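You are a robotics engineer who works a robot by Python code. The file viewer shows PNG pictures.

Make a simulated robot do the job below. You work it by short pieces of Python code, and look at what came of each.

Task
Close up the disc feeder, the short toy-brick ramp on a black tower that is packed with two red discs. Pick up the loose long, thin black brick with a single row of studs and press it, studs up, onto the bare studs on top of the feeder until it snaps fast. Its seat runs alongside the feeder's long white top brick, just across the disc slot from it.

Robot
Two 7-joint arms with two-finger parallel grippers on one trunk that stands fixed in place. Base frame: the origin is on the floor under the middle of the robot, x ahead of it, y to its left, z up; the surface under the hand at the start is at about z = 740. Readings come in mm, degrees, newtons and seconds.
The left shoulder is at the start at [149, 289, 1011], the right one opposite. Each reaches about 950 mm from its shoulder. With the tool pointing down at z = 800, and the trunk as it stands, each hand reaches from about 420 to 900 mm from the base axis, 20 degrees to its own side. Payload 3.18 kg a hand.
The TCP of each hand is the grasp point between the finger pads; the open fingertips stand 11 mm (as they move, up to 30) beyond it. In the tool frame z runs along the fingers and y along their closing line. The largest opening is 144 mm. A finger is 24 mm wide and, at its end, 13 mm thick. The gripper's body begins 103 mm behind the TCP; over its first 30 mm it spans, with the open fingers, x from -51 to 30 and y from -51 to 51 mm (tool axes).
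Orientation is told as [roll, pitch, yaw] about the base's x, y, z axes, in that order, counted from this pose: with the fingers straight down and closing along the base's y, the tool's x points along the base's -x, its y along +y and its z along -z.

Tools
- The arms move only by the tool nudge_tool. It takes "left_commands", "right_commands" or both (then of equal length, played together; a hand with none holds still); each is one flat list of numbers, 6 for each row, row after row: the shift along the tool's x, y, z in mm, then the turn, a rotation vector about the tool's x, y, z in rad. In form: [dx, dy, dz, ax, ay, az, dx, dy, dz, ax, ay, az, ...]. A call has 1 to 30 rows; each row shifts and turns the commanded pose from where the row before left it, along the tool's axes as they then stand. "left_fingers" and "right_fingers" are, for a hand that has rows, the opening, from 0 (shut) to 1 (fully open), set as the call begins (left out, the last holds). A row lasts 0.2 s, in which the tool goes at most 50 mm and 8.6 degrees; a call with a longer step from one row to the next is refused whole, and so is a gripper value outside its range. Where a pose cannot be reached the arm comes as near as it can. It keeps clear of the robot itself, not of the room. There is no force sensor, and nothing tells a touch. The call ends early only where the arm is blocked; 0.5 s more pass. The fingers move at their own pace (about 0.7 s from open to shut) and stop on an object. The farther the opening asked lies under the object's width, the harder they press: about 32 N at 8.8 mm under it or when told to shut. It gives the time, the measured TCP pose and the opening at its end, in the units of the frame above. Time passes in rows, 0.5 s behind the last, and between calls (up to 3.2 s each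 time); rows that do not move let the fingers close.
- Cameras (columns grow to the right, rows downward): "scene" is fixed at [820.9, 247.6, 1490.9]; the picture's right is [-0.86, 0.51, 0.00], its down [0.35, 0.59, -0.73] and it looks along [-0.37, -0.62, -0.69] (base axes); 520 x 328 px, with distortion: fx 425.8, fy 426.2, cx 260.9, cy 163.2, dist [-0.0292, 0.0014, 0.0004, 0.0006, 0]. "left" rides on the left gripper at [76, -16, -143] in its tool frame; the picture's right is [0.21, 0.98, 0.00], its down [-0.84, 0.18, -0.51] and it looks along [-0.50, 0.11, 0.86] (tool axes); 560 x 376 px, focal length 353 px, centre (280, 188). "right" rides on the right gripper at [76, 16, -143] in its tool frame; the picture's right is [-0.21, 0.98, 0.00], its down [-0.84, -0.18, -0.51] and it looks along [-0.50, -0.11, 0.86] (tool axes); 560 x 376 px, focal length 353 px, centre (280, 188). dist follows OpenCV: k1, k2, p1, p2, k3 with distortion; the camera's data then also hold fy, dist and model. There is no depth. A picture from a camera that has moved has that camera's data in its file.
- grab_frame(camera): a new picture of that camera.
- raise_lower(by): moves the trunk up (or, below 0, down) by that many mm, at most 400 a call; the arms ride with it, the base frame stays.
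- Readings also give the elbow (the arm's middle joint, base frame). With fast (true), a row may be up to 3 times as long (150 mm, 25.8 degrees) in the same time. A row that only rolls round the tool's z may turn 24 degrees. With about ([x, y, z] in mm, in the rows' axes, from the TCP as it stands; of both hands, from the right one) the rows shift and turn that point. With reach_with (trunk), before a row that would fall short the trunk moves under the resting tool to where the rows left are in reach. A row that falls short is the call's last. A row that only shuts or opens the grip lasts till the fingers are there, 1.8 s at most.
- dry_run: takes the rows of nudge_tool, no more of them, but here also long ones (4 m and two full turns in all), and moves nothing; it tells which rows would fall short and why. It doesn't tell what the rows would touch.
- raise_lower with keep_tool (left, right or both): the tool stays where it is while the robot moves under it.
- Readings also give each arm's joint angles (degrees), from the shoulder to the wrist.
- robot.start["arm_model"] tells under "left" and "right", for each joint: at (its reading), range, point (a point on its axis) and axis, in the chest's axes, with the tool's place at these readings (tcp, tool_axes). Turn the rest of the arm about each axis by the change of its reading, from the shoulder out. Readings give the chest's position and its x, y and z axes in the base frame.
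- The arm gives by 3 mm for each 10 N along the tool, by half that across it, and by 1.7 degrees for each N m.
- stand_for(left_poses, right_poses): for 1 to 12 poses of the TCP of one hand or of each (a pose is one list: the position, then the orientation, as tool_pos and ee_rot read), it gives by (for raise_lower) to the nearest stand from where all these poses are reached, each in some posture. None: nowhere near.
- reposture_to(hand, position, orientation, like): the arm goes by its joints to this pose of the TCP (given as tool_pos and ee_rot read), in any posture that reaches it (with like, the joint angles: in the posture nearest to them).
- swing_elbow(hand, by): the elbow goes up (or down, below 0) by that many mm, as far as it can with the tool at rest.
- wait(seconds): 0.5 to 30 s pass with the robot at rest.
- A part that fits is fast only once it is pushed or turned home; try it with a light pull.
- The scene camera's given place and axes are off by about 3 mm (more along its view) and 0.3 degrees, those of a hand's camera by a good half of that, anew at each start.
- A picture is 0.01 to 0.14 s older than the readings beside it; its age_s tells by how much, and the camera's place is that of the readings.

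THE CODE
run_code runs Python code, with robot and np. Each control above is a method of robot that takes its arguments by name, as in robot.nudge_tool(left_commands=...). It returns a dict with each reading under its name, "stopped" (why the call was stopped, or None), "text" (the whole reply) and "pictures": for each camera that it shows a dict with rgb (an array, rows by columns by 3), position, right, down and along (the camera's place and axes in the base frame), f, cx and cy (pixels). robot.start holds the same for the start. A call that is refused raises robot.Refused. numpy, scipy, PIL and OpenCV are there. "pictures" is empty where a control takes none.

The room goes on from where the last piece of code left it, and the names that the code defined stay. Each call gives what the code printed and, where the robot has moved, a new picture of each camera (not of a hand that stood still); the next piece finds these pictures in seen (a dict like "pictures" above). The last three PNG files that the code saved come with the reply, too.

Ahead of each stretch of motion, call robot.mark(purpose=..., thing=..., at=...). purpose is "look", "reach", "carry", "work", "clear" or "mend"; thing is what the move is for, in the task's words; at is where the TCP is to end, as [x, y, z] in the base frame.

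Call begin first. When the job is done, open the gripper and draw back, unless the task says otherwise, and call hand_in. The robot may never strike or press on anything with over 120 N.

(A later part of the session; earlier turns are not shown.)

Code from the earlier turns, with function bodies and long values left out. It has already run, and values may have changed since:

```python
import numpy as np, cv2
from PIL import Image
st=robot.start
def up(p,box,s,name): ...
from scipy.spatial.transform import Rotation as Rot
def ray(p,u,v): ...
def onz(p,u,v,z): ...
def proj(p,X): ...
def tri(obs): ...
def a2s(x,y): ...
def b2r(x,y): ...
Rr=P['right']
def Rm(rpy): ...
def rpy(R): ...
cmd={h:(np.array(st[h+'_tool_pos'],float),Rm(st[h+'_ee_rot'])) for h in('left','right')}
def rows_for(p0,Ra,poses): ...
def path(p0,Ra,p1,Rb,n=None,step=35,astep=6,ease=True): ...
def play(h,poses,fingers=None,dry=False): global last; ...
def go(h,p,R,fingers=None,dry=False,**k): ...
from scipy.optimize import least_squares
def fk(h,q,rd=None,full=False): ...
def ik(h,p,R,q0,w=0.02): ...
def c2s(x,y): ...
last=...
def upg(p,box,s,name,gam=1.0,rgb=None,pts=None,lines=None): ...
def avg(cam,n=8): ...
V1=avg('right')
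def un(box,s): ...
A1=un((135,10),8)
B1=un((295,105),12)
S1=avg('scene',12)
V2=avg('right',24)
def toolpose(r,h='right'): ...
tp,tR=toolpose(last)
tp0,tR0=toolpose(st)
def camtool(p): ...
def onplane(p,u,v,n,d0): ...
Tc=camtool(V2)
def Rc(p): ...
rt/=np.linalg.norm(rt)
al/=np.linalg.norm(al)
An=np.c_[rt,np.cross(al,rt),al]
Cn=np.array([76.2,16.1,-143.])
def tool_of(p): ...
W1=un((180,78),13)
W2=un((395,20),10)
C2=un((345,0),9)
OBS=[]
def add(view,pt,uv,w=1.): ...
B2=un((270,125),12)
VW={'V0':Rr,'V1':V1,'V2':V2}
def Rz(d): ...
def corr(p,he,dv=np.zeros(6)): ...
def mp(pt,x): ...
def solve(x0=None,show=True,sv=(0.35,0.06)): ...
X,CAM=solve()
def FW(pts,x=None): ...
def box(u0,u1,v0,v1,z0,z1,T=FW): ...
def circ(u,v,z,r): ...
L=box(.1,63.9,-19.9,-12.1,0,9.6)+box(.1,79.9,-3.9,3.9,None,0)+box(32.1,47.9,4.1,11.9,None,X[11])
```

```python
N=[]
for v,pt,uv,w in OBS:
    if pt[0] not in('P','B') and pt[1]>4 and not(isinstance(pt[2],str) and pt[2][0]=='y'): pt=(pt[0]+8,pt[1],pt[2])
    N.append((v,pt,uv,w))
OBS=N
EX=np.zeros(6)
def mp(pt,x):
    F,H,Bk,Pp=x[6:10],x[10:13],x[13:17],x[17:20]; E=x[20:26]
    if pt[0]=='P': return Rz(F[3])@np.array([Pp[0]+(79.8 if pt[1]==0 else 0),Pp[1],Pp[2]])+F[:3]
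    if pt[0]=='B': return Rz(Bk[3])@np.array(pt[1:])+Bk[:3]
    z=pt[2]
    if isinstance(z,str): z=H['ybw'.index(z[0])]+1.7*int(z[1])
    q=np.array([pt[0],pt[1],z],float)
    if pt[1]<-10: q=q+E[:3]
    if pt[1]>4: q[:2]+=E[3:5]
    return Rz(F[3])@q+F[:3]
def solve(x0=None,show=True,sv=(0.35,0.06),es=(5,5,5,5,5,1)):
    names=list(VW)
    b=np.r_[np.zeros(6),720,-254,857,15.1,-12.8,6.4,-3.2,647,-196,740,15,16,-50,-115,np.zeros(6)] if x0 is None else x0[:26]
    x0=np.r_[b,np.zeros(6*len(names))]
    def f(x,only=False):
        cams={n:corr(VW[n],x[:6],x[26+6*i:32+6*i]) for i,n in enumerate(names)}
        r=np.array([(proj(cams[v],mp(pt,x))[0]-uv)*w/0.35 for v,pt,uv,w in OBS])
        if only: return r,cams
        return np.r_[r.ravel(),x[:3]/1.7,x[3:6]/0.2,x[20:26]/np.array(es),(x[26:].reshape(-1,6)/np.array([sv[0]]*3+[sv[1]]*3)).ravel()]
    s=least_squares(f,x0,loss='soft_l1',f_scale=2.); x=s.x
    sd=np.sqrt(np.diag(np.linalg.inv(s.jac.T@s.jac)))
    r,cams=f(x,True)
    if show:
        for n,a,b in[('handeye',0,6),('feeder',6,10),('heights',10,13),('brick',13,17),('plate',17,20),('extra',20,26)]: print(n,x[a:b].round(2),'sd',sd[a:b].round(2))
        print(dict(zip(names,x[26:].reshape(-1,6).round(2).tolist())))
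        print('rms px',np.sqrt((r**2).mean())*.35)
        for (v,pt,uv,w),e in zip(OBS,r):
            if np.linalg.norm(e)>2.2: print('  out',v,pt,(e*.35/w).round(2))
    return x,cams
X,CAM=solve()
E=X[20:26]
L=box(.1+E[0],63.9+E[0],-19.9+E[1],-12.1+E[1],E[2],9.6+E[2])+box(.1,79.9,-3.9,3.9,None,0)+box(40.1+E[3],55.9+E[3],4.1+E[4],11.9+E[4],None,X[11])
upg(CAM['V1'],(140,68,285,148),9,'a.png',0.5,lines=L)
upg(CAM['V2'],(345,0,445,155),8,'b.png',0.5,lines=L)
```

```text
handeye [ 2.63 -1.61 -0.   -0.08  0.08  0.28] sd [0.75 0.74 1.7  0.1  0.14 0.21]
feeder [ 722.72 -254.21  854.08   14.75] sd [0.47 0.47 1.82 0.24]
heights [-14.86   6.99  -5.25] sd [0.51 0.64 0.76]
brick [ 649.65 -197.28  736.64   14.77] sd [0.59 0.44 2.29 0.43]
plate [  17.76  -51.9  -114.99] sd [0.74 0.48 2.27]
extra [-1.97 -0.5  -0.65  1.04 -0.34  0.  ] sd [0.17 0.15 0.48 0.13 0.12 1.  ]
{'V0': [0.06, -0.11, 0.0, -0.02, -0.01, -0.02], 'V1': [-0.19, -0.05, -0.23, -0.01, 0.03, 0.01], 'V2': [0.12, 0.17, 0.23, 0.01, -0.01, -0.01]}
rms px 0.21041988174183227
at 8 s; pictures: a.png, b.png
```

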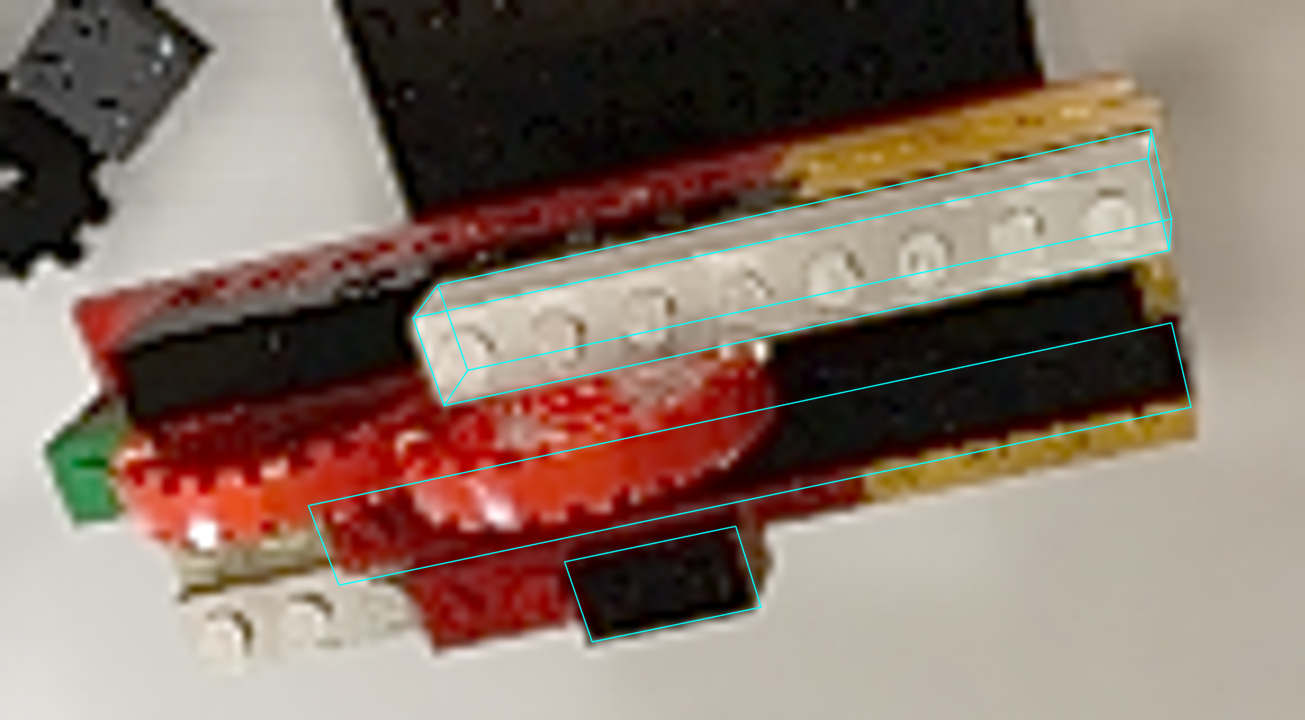

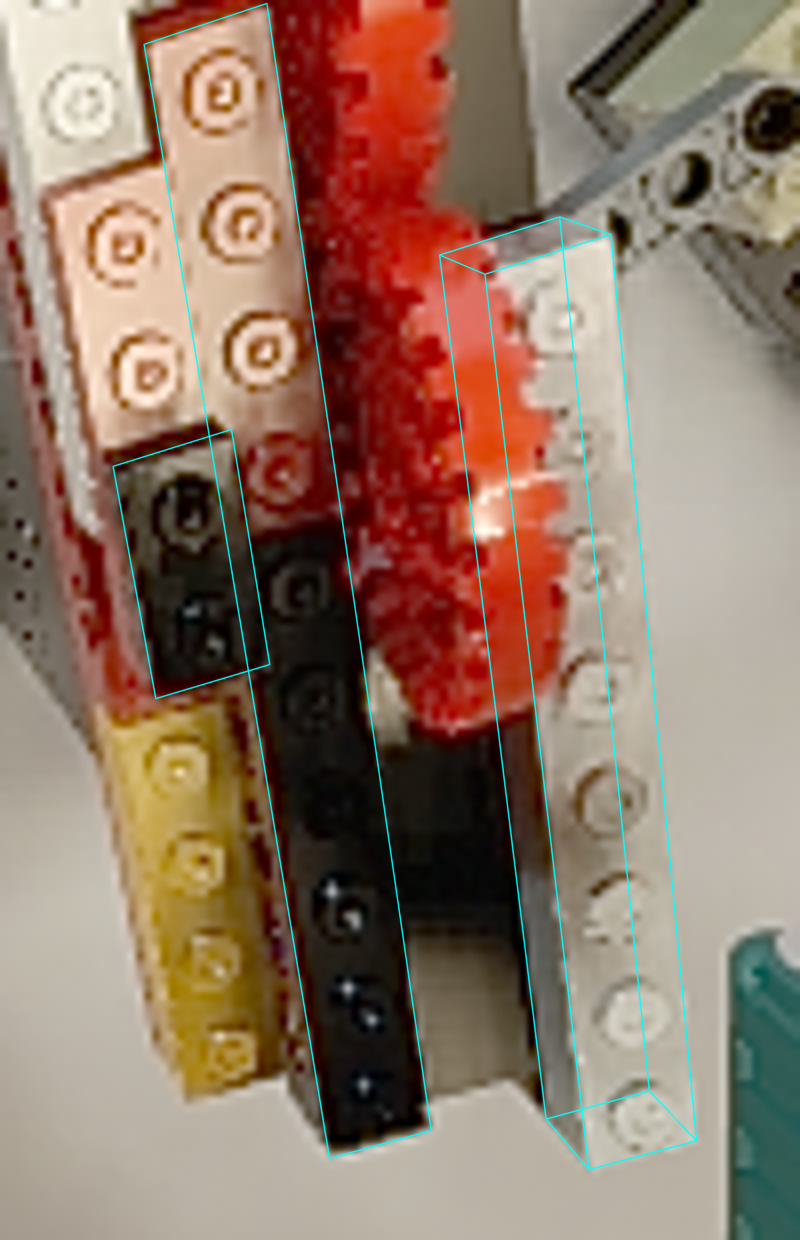

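```python
def RF(x): return Rot.from_euler('xyz',[x[26],x[27],x[9]],degrees=True).as_matrix()
def mp(pt,x):
    F,H,Bk,Pp=x[6:10],x[10:13],x[13:17],x[17:20]; E=x[20:26]
    if pt[0]=='P': return Rz(F[3]+x[28])@np.array([Pp[0]+(79.8 if pt[1]==0 else 0),Pp[1],Pp[2]])+F[:3]
    if pt[0]=='B': return Rz(Bk[3])@np.array(pt[1:])+Bk[:3]
    z=pt[2]
    if isinstance(z,str): z=H['ybw'.index(z[0])]+1.7*int(z[1])
    q=np.array([pt[0],pt[1],z],float)
    if pt[1]<-10: q=q+E[:3]
    if pt[1]>4: q[:2]+=E[3:5]
    return RF(x)@(q*(1+x[25]/100))+F[:3]
NP=29
def solve(x0=None,show=True,sv=(0.35,0.06),es=(5,5,5,5,5,.01,10,10,3)):
    names=list(VW)
    b=np.r_[np.zeros(6),720,-254,857,15.1,-12.8,6.4,-3.2,647,-196,740,15,16,-50,-115,np.zeros(9)] if x0 is None else x0[:NP]
    x0=np.r_[b,np.zeros(6*len(names))]
    def f(x,only=False):
        cams={n:corr(VW[n],x[:6],x[NP+6*i:NP+6+6*i]) for i,n in enumerate(names)}
        r=np.array([(proj(cams[v],mp(pt,x))[0]-uv)*w/0.35 for v,pt,uv,w in OBS])
        if only: return r,cams
        return np.r_[r.ravel(),x[:3]/1.7,x[3:6]/0.2,x[20:NP]/np.array(es),(x[NP:].reshape(-1,6)/np.array([sv[0]]*3+[sv[1]]*3)).ravel()]
    s=least_squares(f,x0,loss='soft_l1',f_scale=2.); x=s.x
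    sd=np.sqrt(np.diag(np.linalg.inv(s.jac.T@s.jac)))
    r,cams=f(x,True)
    if show:
        for n,a,b in[('handeye',0,6),('feeder',6,10),('heights',10,13),('brick',13,17),('plate',17,20),('extra',20,26),('tilt',26,29)]: print(n,x[a:b].round(2),'sd',sd[a:b].round(2))
        print(dict(zip(names,x[NP:].reshape(-1,6).round(2).tolist())))
        print('rms px',np.sqrt((r**2).mean())*.35,'cost',s.cost)
        for (v,pt,uv,w),e in zip(OBS,r):
            if np.linalg.norm(e)>2.2: print('  out',v,pt,(e*.35/w).round(2))
    return x,cams
X,CAM=solve()
print(); Xb,CAMb=solve(es=(.01,.01,5,.01,.01,.01,10,10,3))
print(); Xc,CAMc=solve(es=(5,5,5,5,5,3,10,10,3))
```

```text
handeye [ 2.38 -1.46 -0.   -0.05  0.12  0.28] sd [0.8  0.75 1.7  0.1  0.15 0.21]
feeder [ 722.7  -254.24  853.89   14.81] sd [0.47 0.47 1.83 0.25]
heights [-14.61   6.79  -5.45] sd [0.54 0.65 0.74]
brick [ 649.68 -197.28  736.52   14.79] sd [0.6  0.44 2.31 0.43]
plate [  18.2   -51.64 -115.44] sd [0.86 0.65 2.31]
extra [-1.91 -0.42 -0.48  1.04 -0.37 -0.  ] sd [0.18 0.19 0.52 0.13 0.12 0.01]
tilt [ 0.28 -0.41 -0.27] sd [0.55 0.35 0.44]
{'V0': [0.07, -0.1, 0.01, -0.02, -0.01, -0.02], 'V1': [-0.18, -0.06, -0.17, -0.01, 0.03, 0.02], 'V2': [0.11, 0.17, 0.16, 0.01, -0.01, -0.02]}
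rms px 0.20805825466965186 cost 24.40982386512309
  out V2 (60, -16, 11.3) [0.63 0.46]

handeye [-1.59 -0.78  0.    0.04  0.65  0.25] sd [0.93 0.74 1.7  0.11 0.19 0.21]
feeder [ 720.82 -254.65  852.01   14.48] sd [0.46 0.45 1.84 0.25]
heights [-14.55   5.99  -3.39] sd [0.48 0.86 1.28]
brick [ 649.48 -197.54  736.42   14.83] sd [0.62 0.45 2.53 0.43]
plate [  20.81  -51.11 -117.83] sd [0.9  0.67 2.65]
extra [-0.01  0.    2.28  0.01 -0.    0.  ] sd [0.01 0.01 0.36 0.01 0.01 0.01]
tilt [-2.21 -2.82  0.12] sd [0.34 0.44 0.45]
{'V0': [0.1, -0.05, 0.06, -0.0, -0.03, -0.02], 'V1': [-0.1, -0.04, 0.14, -0.05, 0.04, 0.07], 'V2': [0.0, 0.09, -0.21, 0.06, -0.02, -0.08]}
rms px 0.6909026419692881 cost 172.15126751682266
  out V1 (36, -16, 11.3) [-0.49  0.64]
  out V1 (52, -16, 11.3) [-0.76  0.45]
  out V1 (60, -16, 11.3) [-0.92  0.66]
  out V1 (63.9, -12.1, 9.6) [-0.96  0.26]
  out V1 (63.9, -19.9, 9.6) [-1.17  0.62]
  out V1 (0.1, 3.9, 0) [ 0.87 -1.96]
  out V2 (4, -16, 11.3) [-0.84  0.11]
  out V2 (52, -16, 11.3) [ 0.9  -0.68]
  out V2 (60, -16, 11.3) [ 1.48 -0.91]
  out V2 (0.1, -12.1, 9.6) [-1.38 -0.58]
  out V2 (63.9, -19.9, 9.6) [ 0.99 -2.22]
  out V2 (76, 0, 1.7) [ 0.72 -0.51]
  out V2 (68, 8, 1.7) [-0.4   1.83]
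  out V2 (60, 8, 1.7) [-0.47  1.85]
  out V1 (0.1, 11.9, 'y0') [ 2.12 -3.11]
  out V2 (52, 8, 'b1') [-0.96  2.29]
  out V2 (55.9, 11.9, 'b0') [-0.74  1.3 ]
  out V2 (40.1, 11.9, 'b0') [-0.95  2.14]
  out V1 (55.9, 11.9, 'b0') [ 3.57 -2.69]
  out V1 (40.1, 11.9, 'b0') [ 3.4  -2.54]
  out V1 (71.9, 11.9, 0) [ 2.4  -2.54]
  out V2 (71.9, 11.9, 0) [-0.23  1.52]
  out V2 (76, 8, 'w1') [1.27 2.13]
  out V1 (84, 8, 'w1') [ 1.15 -0.83]
  out V1 (92, 8, 'w1') [ 1.21 -0.68]

handeye [ 2.34 -1.46 -0.   -0.05  0.13  0.27] sd [1.19 0.75 1.7  0.1  0.17 0.21]
feeder [ 722.69 -254.23  853.94   14.81] sd [0.49 0.5  2.11 0.25]
heights [-14.61   6.79  -5.45] sd [0.54 0.65 0.74]
brick [ 649.68 -197.28  736.56   14.79] sd [0.6  0.47 2.47 0.43]
plate [  18.21  -51.63 -115.5 ] sd [0.86 0.67 2.63]
extra [-1.91 -0.42 -0.48  1.04 -0.37 -0.03] sd [0.18 0.19 0.52 0.13 0.12 0.59]
tilt [ 0.28 -0.41 -0.27] sd [0.55 0.35 0.44]
{'V0': [0.07, -0.1, 0.01, -0.01, -0.01, -0.02], 'V1': [-0.18, -0.06, -0.18, -0.01, 0.03, 0.02], 'V2': [0.11, 0.17, 0.16, 0.01, -0.01, -0.02]}
rms px 0.208213636912337 cost 24.408790559262084
  out V2 (60, -16, 11.3) [0.63 0.46]
at 8 s; pictures: none, as the robot has not moved
```

```python
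def FW(pts,x=None):
    x=X if x is None else x; return np.array(pts,float)@RF(x).T+x[6:9]
def toF(p,x=None):
    x=X if x is None else x; return (np.array(p,float)-x[6:9])@RF(x)
def onF(p,uv,axis,val):
    n=RF(X)[:,axis]; return toF(onplane(p,*uv,n,X[6:9]@n+val))
G1=un((140,68),9); G2=un((345,0),8)
X,CAM=solve(show=False,es=(5,5,5,5,5,.01,.2,.2,.3))
print('V1 far silhouette (v=-4.5)')
for q in[(440,520),(500,528),(600,522),(690,492),(750,450),(778,400),(410,470),(130,500),(160,540),(210,547),(280,535),(340,500)]: print(q,onF(CAM['V1'],G1(*q),1,-4.5).round(1))
print('V2 (v=-11.5)')
for q in[(565,590),(568,500),(550,420),(520,320),(480,240),(450,205),(555,670),(520,715),(452,60),(445,150)]: print(q,onF(CAM['V2'],G2(*q),1,-11.5).round(1))
L=circ(48,-4.5,5,16)+0
Ls=[circ(48,-4.5,5,16),circ(48,-11.5,5,16),circ(79,-4.5,-3,16),circ(79,-11.5,-3,16)]
upg(CAM['V1'],(140,68,285,148),9,'a.png',0.6,lines=Ls)
upg(CAM['V2'],(345,0,445,155),8,'b.png',0.6,lines=Ls)
upg(S1,(105,210,185,290),12,'c.png',0.6,lines=Ls+box(-1.9,62,-20.3,-12.5,0,9.6))
```

```text
V1 far silhouette (v=-4.5)
(440, 520) [63.9 -4.5 14.4]
(500, 528) [57.3 -4.5 20. ]
(600, 522) [47.9 -4.5 23.9]
(690, 492) [40.6 -4.5 21. ]
(750, 450) [36.5 -4.5 13.1]
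(778, 400) [35.6 -4.5  0.4]
(410, 470) [70.5 -4.5 -2.1]
(130, 500) [100.3  -4.5 -11.6]
(160, 540) [92.8 -4.5  3. ]
(210, 547) [86.6 -4.5  8.2]
(280, 535) [79.8 -4.5  9. ]
(340, 500) [76.  -4.5  2.5]
V2 (v=-11.5)
(565, 590) [ 45.1 -11.5  22. ]
(568, 500) [ 51.2 -11.5  24.5]
(550, 420) [ 55.6 -11.5  22.7]
(520, 320) [ 60.9 -11.5  19. ]
(480, 240) [ 64.7 -11.5  12.7]
(450, 205) [ 66.2 -11.5   7.2]
(555, 670) [ 39.  -11.5  18.2]
(520, 715) [ 33.5 -11.5   9.2]
(452, 60) [ 74.9 -11.5  11.3]
(445, 150) [ 69.5 -11.5   7.6]
at 8 s; pictures: a.png, b.png, c.png
```

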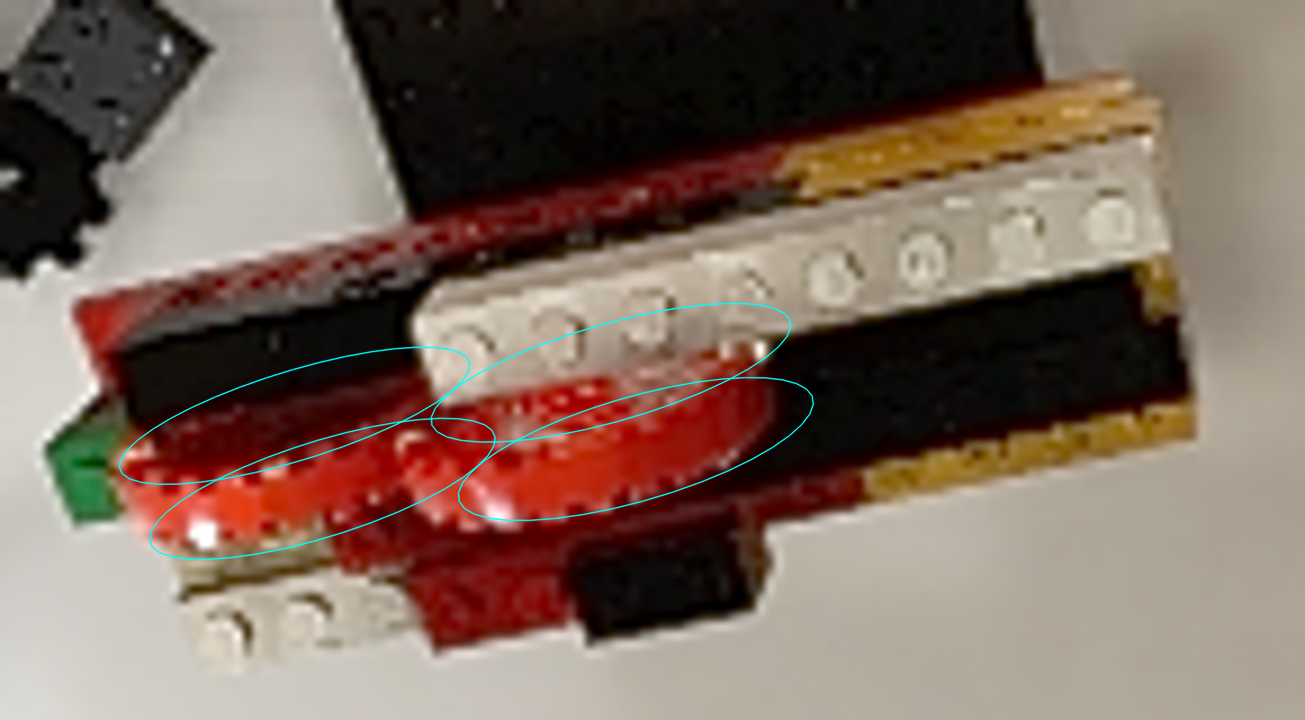

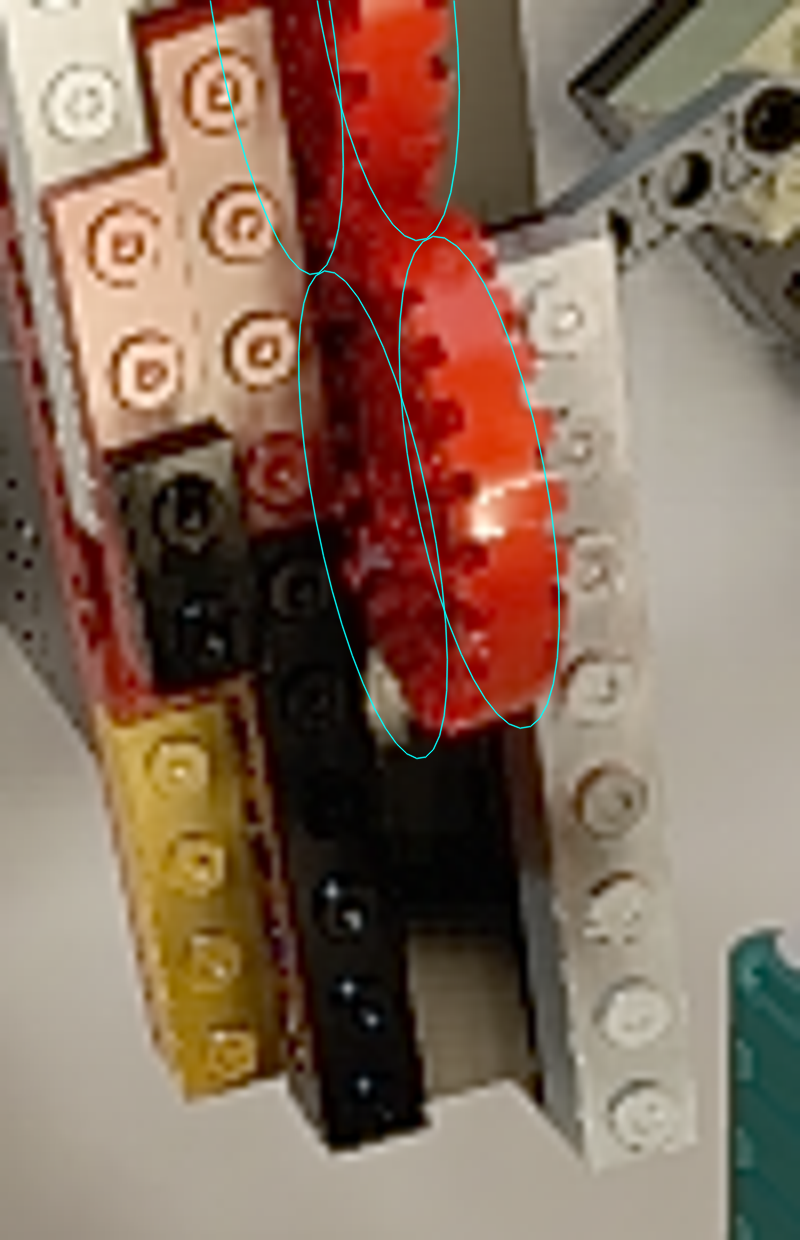

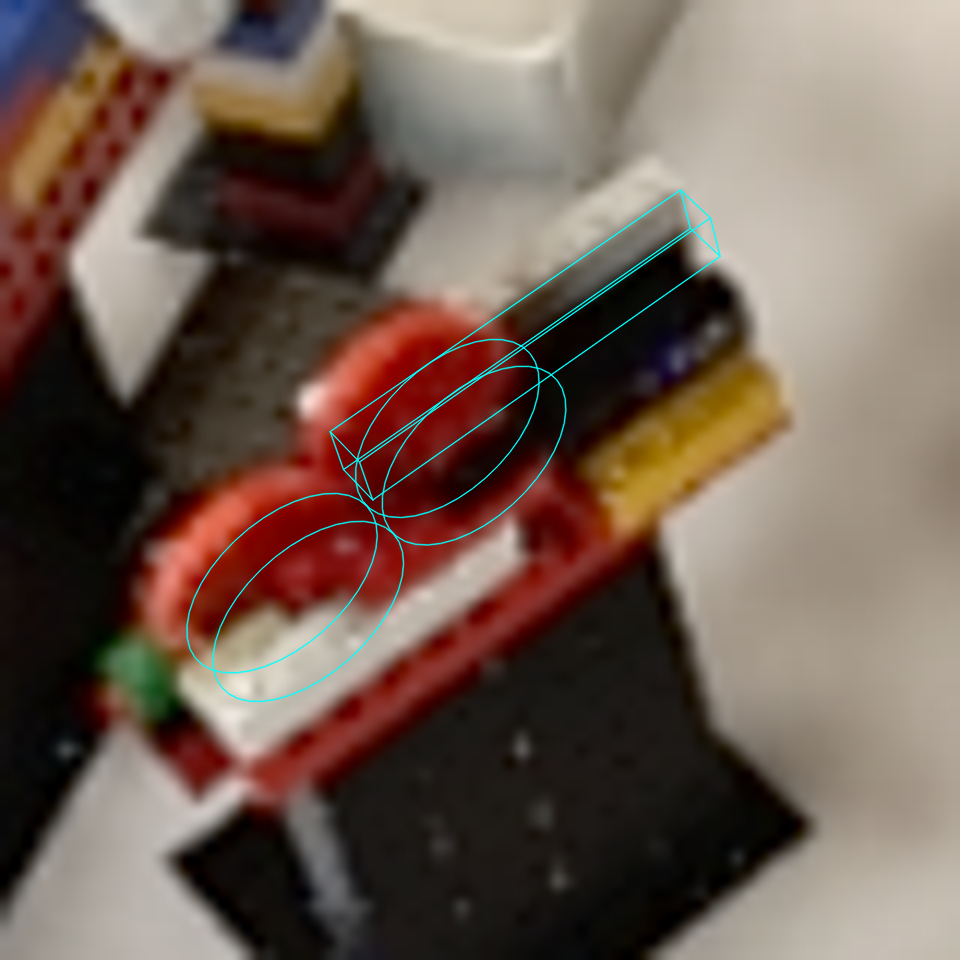

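```python
def bez(h,ctrl,R1,n,ease=True):
    p0,Ra=cmd[h]; C=[p0]+[np.array(c,float) for c in ctrl]; rv=Rot.from_matrix(Ra.T@R1).as_rotvec(); out=[]
    for t in np.arange(1,n+1)/n:
        s=0.6*t+0.4*(3*t*t-2*t**3) if ease else t
        Q=C
        while len(Q)>1: Q=[a+(b-a)*s for a,b in zip(Q[:-1],Q[1:])]
        out.append((Q[0],Ra@Rot.from_rotvec(rv*s).as_matrix()))
    return out
by=14.8; vv=Rz(by)@[0,1,0]; uu=Rz(by)@[1,0,0]
G=np.array([X[13],X[14],0])+9*vv
ps=bez('right',[[G[0]+5,G[1],905],[G[0],G[1],800]],Rm([0,0,90+by]),13)
print(play('right',ps+[(np.array([G[0],G[1],764]),Rm([0,0,90+by])),(np.array([G[0],G[1],915]),Rm([0,0,90+by])),(np.array([752,-237,915]),Rm([0,0,90+by])),(np.array([752,-237,870]),Rm([0,0,90+by]))],dry=True))
```

```text
every row is in reach
at 8 s; pictures: scene
```

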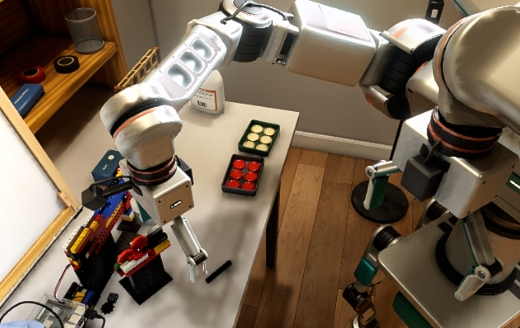

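```python
robot.mark(purpose='reach',thing='loose long thin black brick',at=[float(G[0]),float(G[1]),766])
r=play('right',ps,fingers=76/144); print(r['right_joint angles'])
V3=avg('right',16); a,b=tool_of(V3); print(a.round(2),rpy(b).round(2))
upg(V3,(170,100,400,280),6,'a.png',0.6)
```

```text
t 11.4 stopped None pos [647.8, -188.4, 800.7] rot [0.1, -0.1, 104.7] open 76.4 | cmd [ 647.4 -188.6  800. ] [  0.    0.  104.8]
[121.8, 34.8, -88.7, 96.8, -124.2, 113.7, 99.9]
frame sd 4.552959861831529
[ 647.51 -188.86  800.43] [ 1.5000e-01 -6.0000e-02  1.0457e+02]
at 11 s; pictures: scene, right, a.png
```

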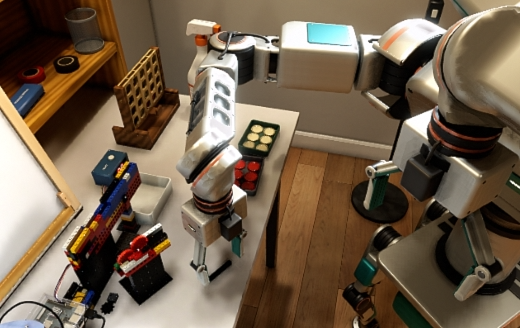

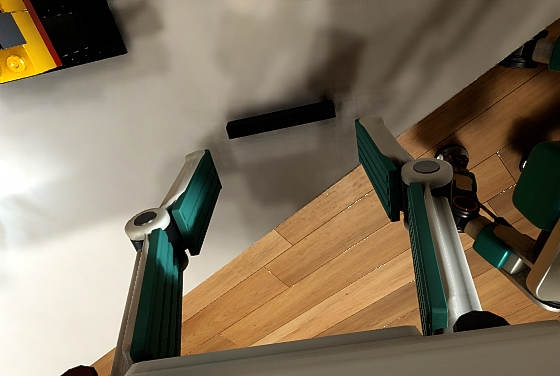

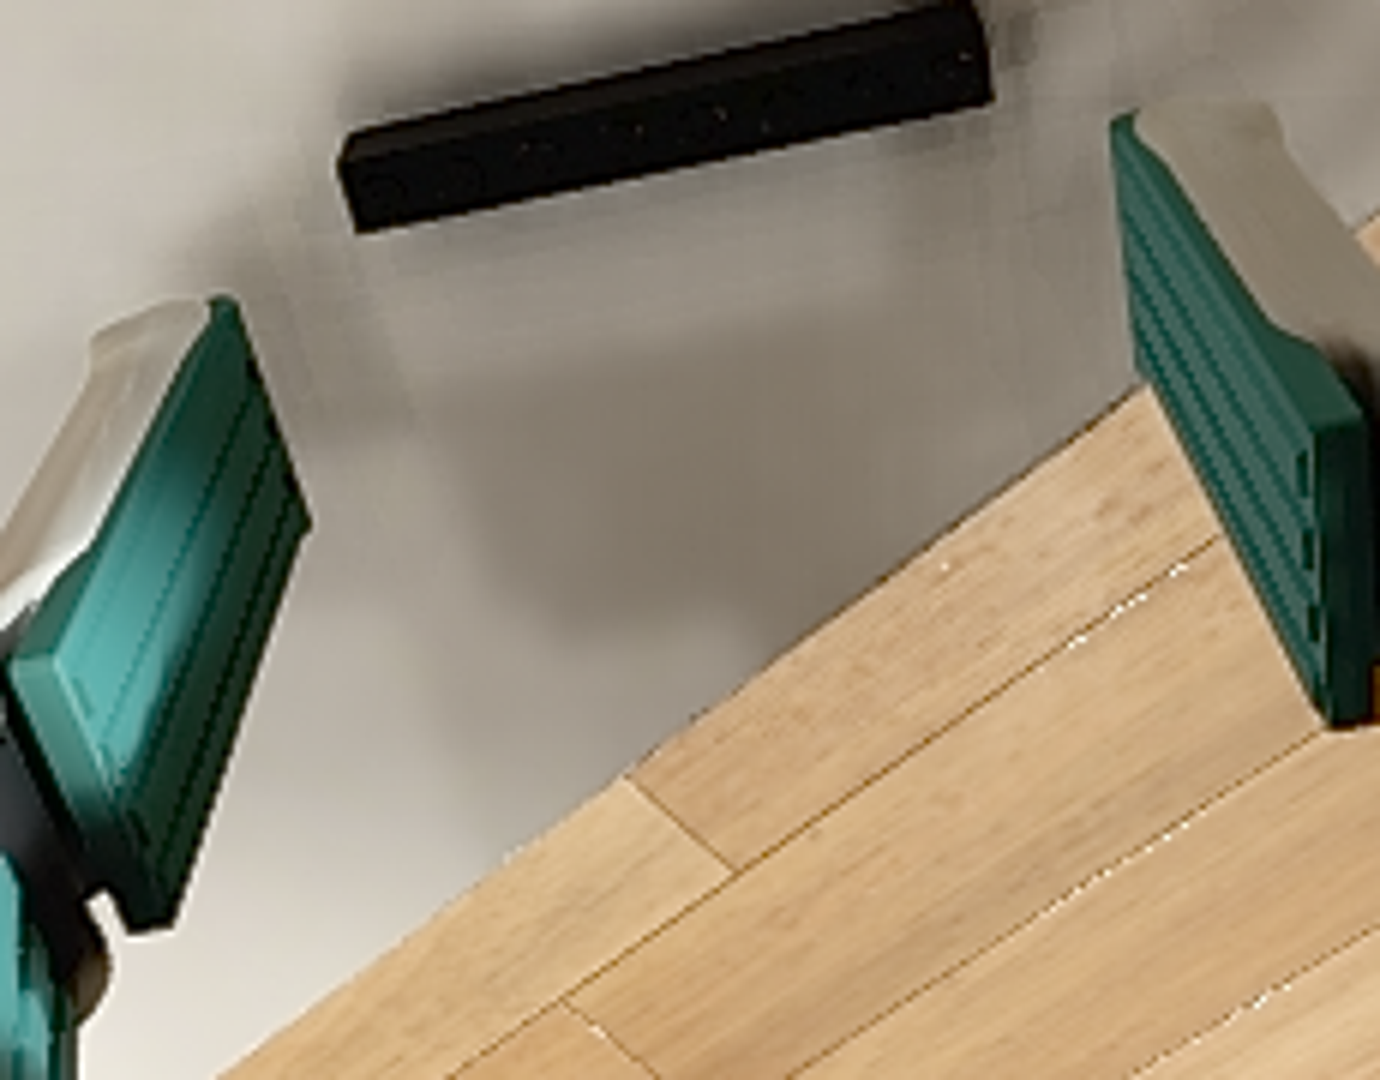

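```python
upg(V3,(220,92,342,146),11,'a.png',0.45)
def montage(items,name):
    ims=[]
    for p,bx,s,g in items:
        upg(p,bx,s,'_t.png',g); ims.append(np.array(Image.open('_t.png')))
    H=max(i.shape[0] for i in ims)
    Image.fromarray(np.hstack([np.pad(i,((0,H-i.shape[0]),(0,0),(0,0))) for i in ims])).save(name)
    import os; os.remove('_t.png')
montage([(V3,(180,140,230,200),12,.7),(V3,(345,110,395,170),12,.7)],'b.png')
montage([(V2,(115,165,165,225),12,.7),(V2,(425,108,475,168),12,.7)],'c.png')
```

```text
at 11 s; pictures: a.png, b.png, c.png
```

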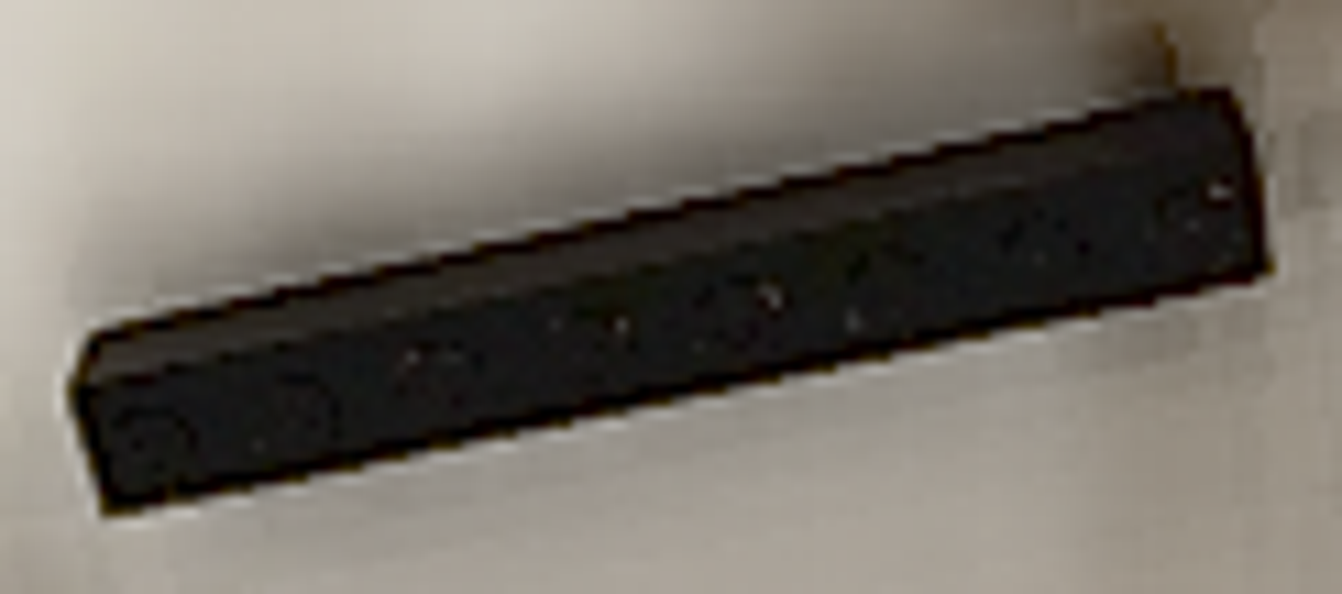

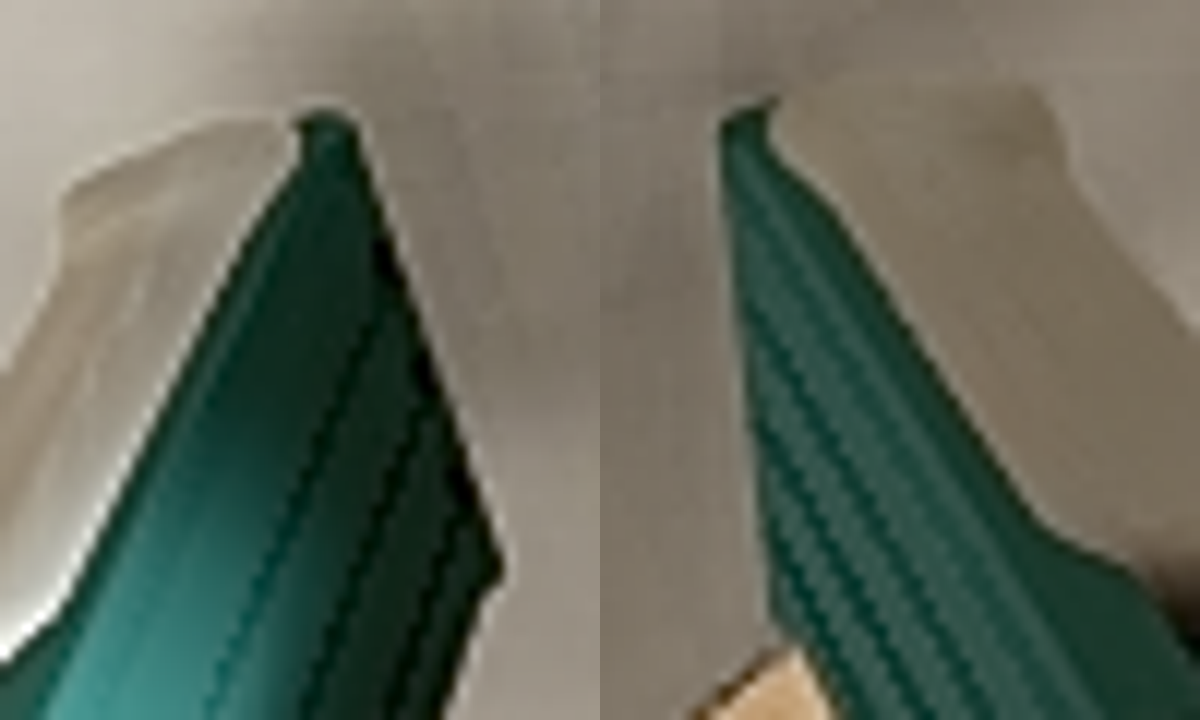

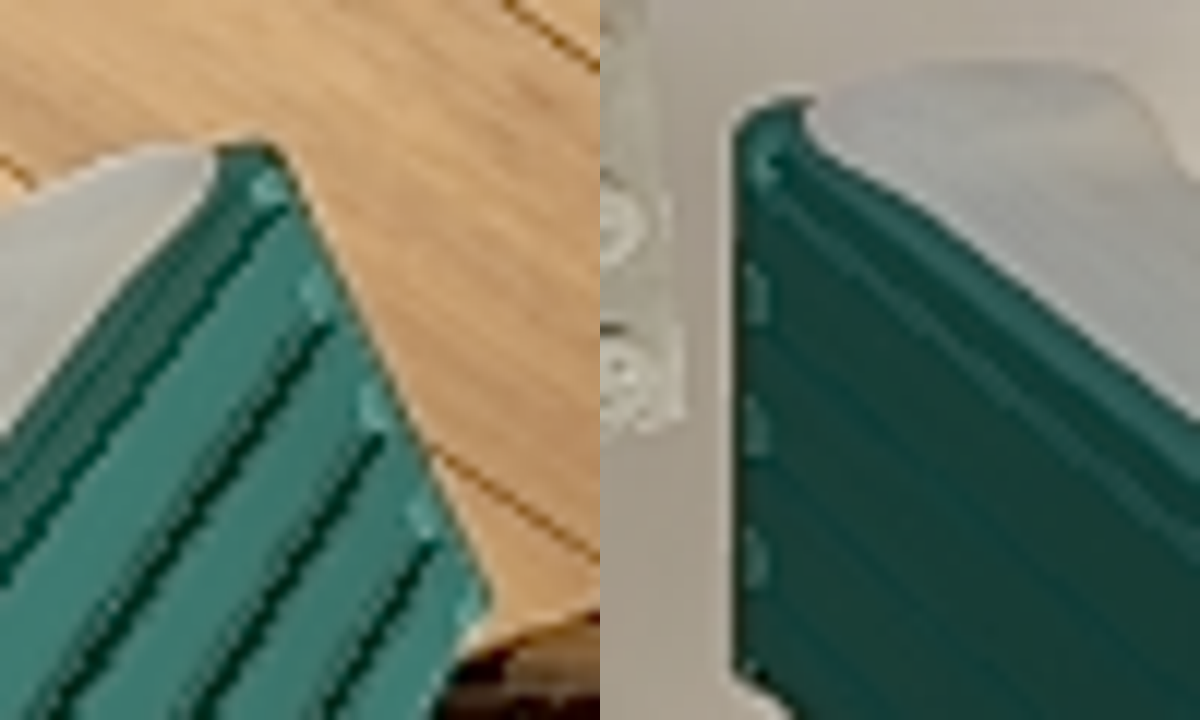

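```python
B3=un((220,92),11)
VW['V3']=V3
for pt,q in[((31.9,-3.9,0),(92,328)),((31.9,-3.9,9.6),(67,388)),((31.9,3.9,9.6),(103,521)),((-31.9,3.9,9.6),(1275,272)),((-31.9,-3.9,0),(1231,85))]: add('V3',('B',)+pt,B3(*q))
X,CAM=solve(X,es=(5,5,5,5,5,.01,.2,.2,.3))
def toolcam(x):
    M=Rot.from_rotvec(np.radians(x[3:6])).as_matrix()@An
    return dict(V3,position=Cn+x[:3],right=M[:,0],down=M[:,1],along=M[:,2])
Tc=toolcam(X)
def mo(bx1,bx2):
    return lambda x,y: un(bx1,12)(x,y) if x<600 else un(bx2,12)(x-600,y)
M3=mo((180,140),(345,110)); M2=mo((115,165),(425,108))
def tips(Tc,qs,op):
    # y offset of the camera free: both pads' tips at the same z
    def f(a):
        z,dy,xn,xf=a
        Pn=np.array([[xn,-op/2+dy,z],[xf,-op/2+dy,z],[xn,op/2+dy,z],[xf,op/2+dy,z]])
        return (proj(Tc,Pn)-np.array(qs)).ravel()
    s=least_squares(f,[20,0,12,-12]); return s.x.round(2),s.fun.round(2)
print('open',tips(Tc,[M2(275,135),M2(497,608),M2(732,115),M2(732,678)],143.8))
print('76',tips(Tc,[M3(352,105),M3(508,575),M3(718,115),M3(770,620)],76.2))
def BW(pts,x=None):
    x=X if x is None else x; return np.array(pts,float)@Rz(x[16]).T+x[13:16]
upg(CAM['V3'],(220,92,342,146),11,'a.png',0.45,lines=box(-31.9,31.9,-3.9,3.9,0,9.6,T=BW))
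upg(CAM['V3'],(0,0,140,95),9,'b.png',0.45,lines=box(.1,31.9,4,11.9,None,X[10]))
```

```text
handeye [ 2.17 -1.42 -0.01 -0.08  0.14  0.3 ] sd [0.57 0.58 1.7  0.1  0.11 0.17]
feeder [ 722.55 -254.4   854.11   14.75] sd [0.43 0.4  1.8  0.2 ]
heights [-14.84   6.97  -5.28] sd [0.52 0.65 0.75]
brick [ 649.72 -197.57  736.79   14.67] sd [0.4  0.36 1.83 0.26]
plate [  17.94  -51.83 -115.14] sd [0.77 0.51 2.27]
extra [-1.93 -0.46 -0.57  1.04 -0.35 -0.  ] sd [0.17 0.15 0.48 0.13 0.12 0.01]
tilt [ 0.01 -0.12 -0.09] sd [0.19 0.18 0.25]
{'V0': [0.07, -0.14, 0.0, -0.02, -0.01, -0.03], 'V1': [-0.12, -0.21, -0.26, -0.02, 0.02, 0.01], 'V2': [0.15, 0.17, 0.24, -0.0, -0.01, -0.0], 'V3': [-0.1, 0.18, 0.01, 0.0, 0.0, 0.0]}
rms px 0.21459569306680226 cost 28.330654595017393
open (array([ 10.4 ,   0.15,  12.04, -12.05]), array([-0.04,  0.72,  0.3 ,  0.53, -0.01, -0.58, -0.23, -0.57]))
76 (array([ 27.01,   0.28,  12.35, -11.69]), array([-0.2 ,  0.42,  0.29, -0.03, -0.33, -0.28,  0.27, -0.1 ]))
at 11 s; pictures: a.png, b.png
```

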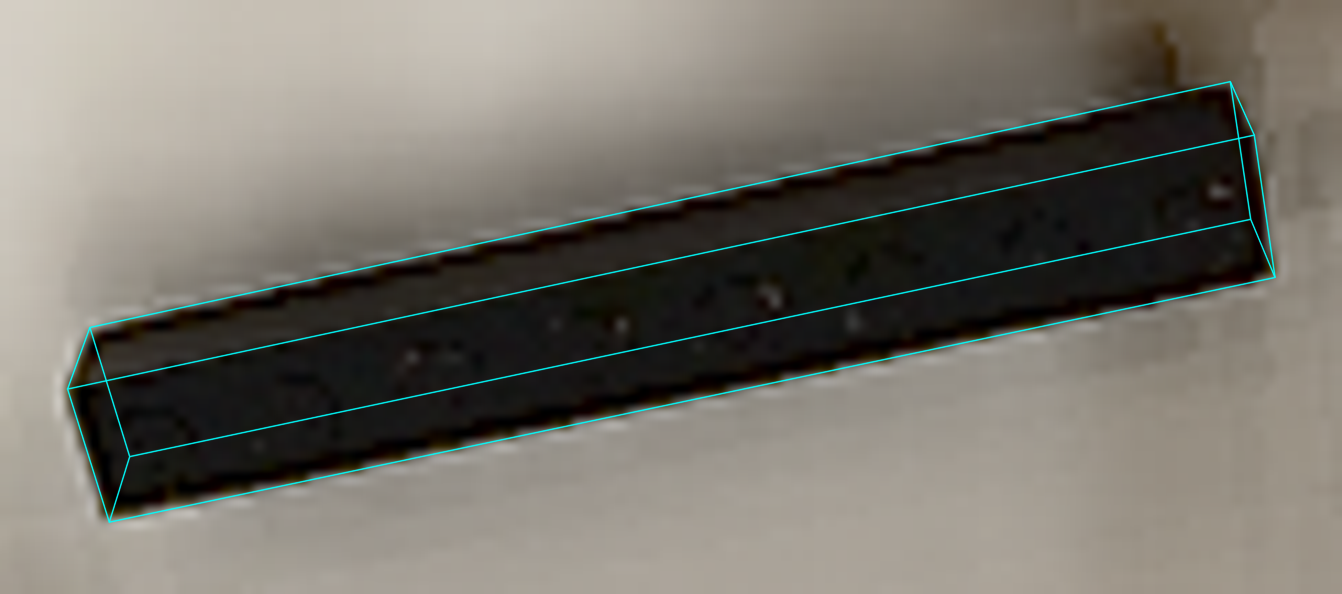

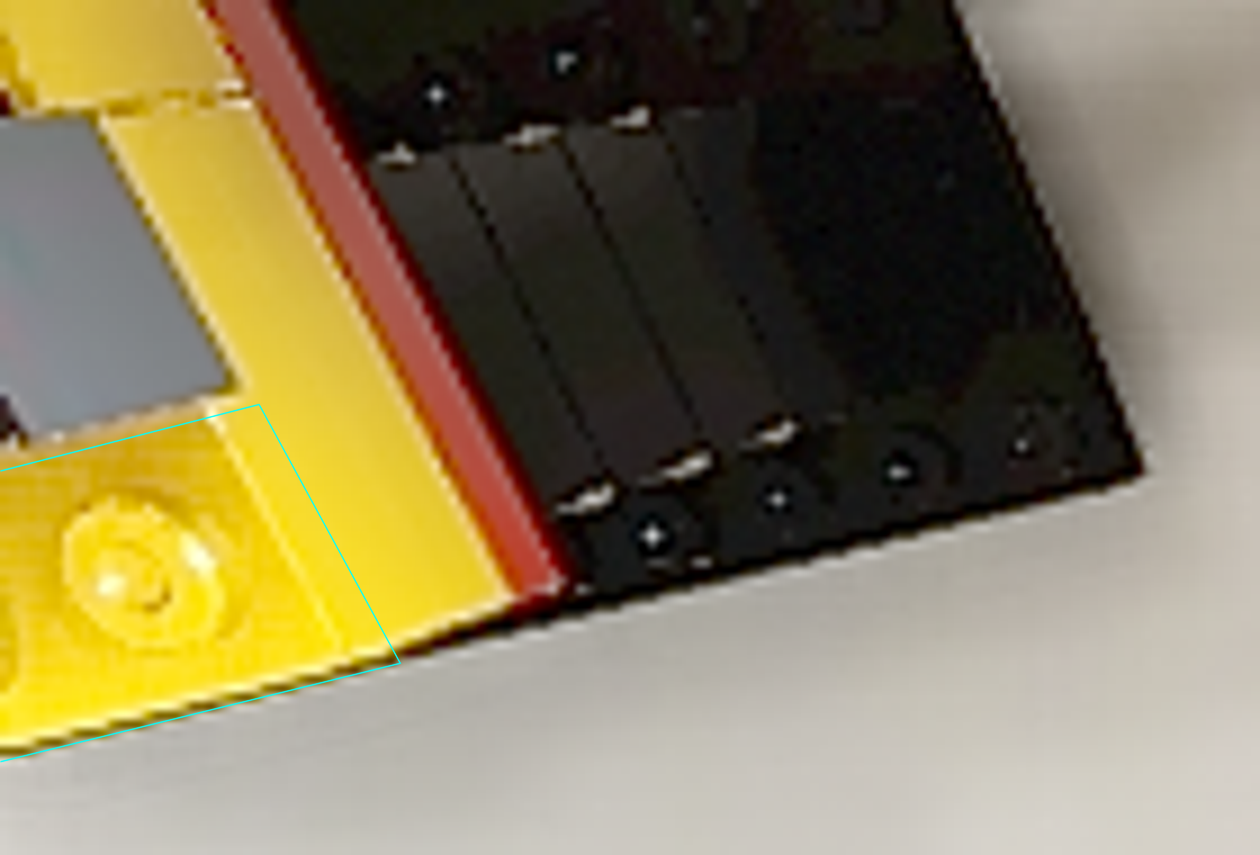

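```python
by=14.7; vv=Rz(by)@[0,1,0]; uu=Rz(by)@[1,0,0]
G=np.array([X[13],X[14],0])+9*vv; G[2]=768.4
robot.mark(purpose='reach',thing='loose long thin black brick',at=[float(g) for g in G])
r=go('right',G,Rm([0,0,104.85]),n=4)
V4=avg('right',16); a,b=tool_of(V4); print(a.round(2),rpy(b).round(2))
c4=corr(V4,X[:6])
upg(c4,(190,105,380,200),7,'a.png',0.5,lines=box(-31.9,31.9,-3.9,3.9,0,9.6,T=BW))
print('brick in tool',(b.T@(BW([[0,0,0],[0,0,9.6]])-a).T).T.round(2))
```

```text
t 12.6 stopped None pos [648.0, -188.6, 769.3] rot [0.2, -0.1, 104.8] open 76.4 | cmd [ 647.4 -188.9  768.4] [  0.     0.   104.85]
frame sd 5.129106081843884
[ 647.39 -189.46  769.73] [  0.22   0.   104.71]
brick in tool [[ 8.43 -0.33 32.94]
 [ 8.43 -0.29 23.34]]
at 13 s; pictures: scene, right, a.png
```

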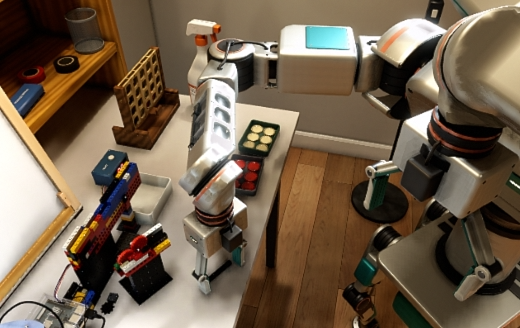

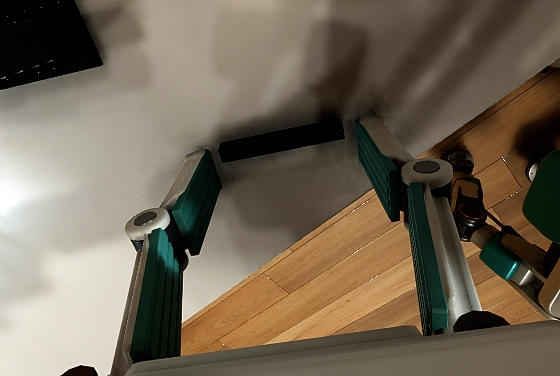

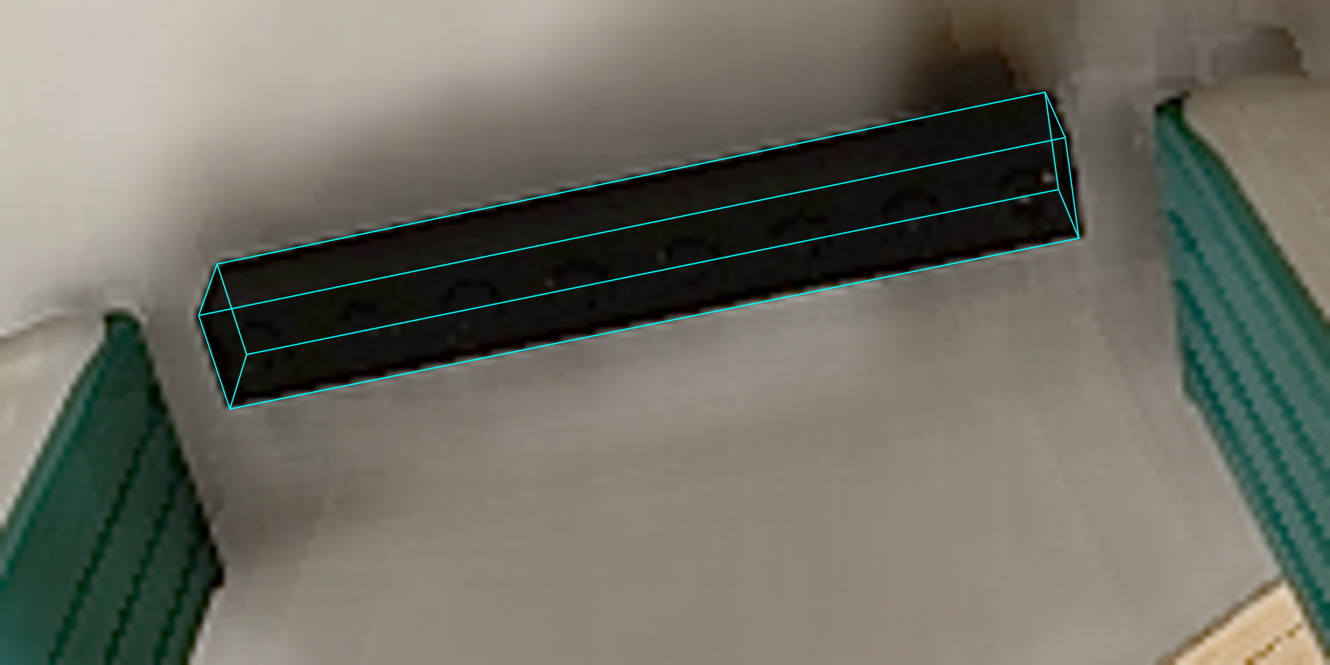

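```python
robot.mark(purpose='reach',thing='loose long thin black brick',at=[float(G[0]),float(G[1]),768.5])
p1=cmd['right'][0]+0.35*vv+np.array([0,0,-0.9]); R1=cmd['right'][1]
r=play('right',[(p1,R1)]*3,fingers=53/144)
V5=avg('right',16); a,b=tool_of(V5); print(a.round(2),rpy(b).round(2))
c5=corr(V5,X[:6])
upg(c5,(190,105,380,200),7,'a.png',0.5,lines=box(-31.9,31.9,-3.9,3.9,0,9.6,T=BW))
print('brick in tool',(b.T@(BW([[0,0,0],[0,0,9.6]])-a).T).T.round(2))
```

```text
t 13.6 stopped None pos [648.1, -188.7, 769.3] rot [0.0, 0.0, 104.8] open 63.7 | cmd [ 647.3 -188.5  767.5] [  0.     0.   104.85]
frame sd 5.577094490350083
[ 647.02 -188.35  768.43] [1.0000e-02 5.0000e-02 1.0479e+02]
brick in tool [[ 9.58 -0.27 31.64]
 [ 9.59 -0.26 22.04]]
at 14 s; pictures: scene, right, a.png
```

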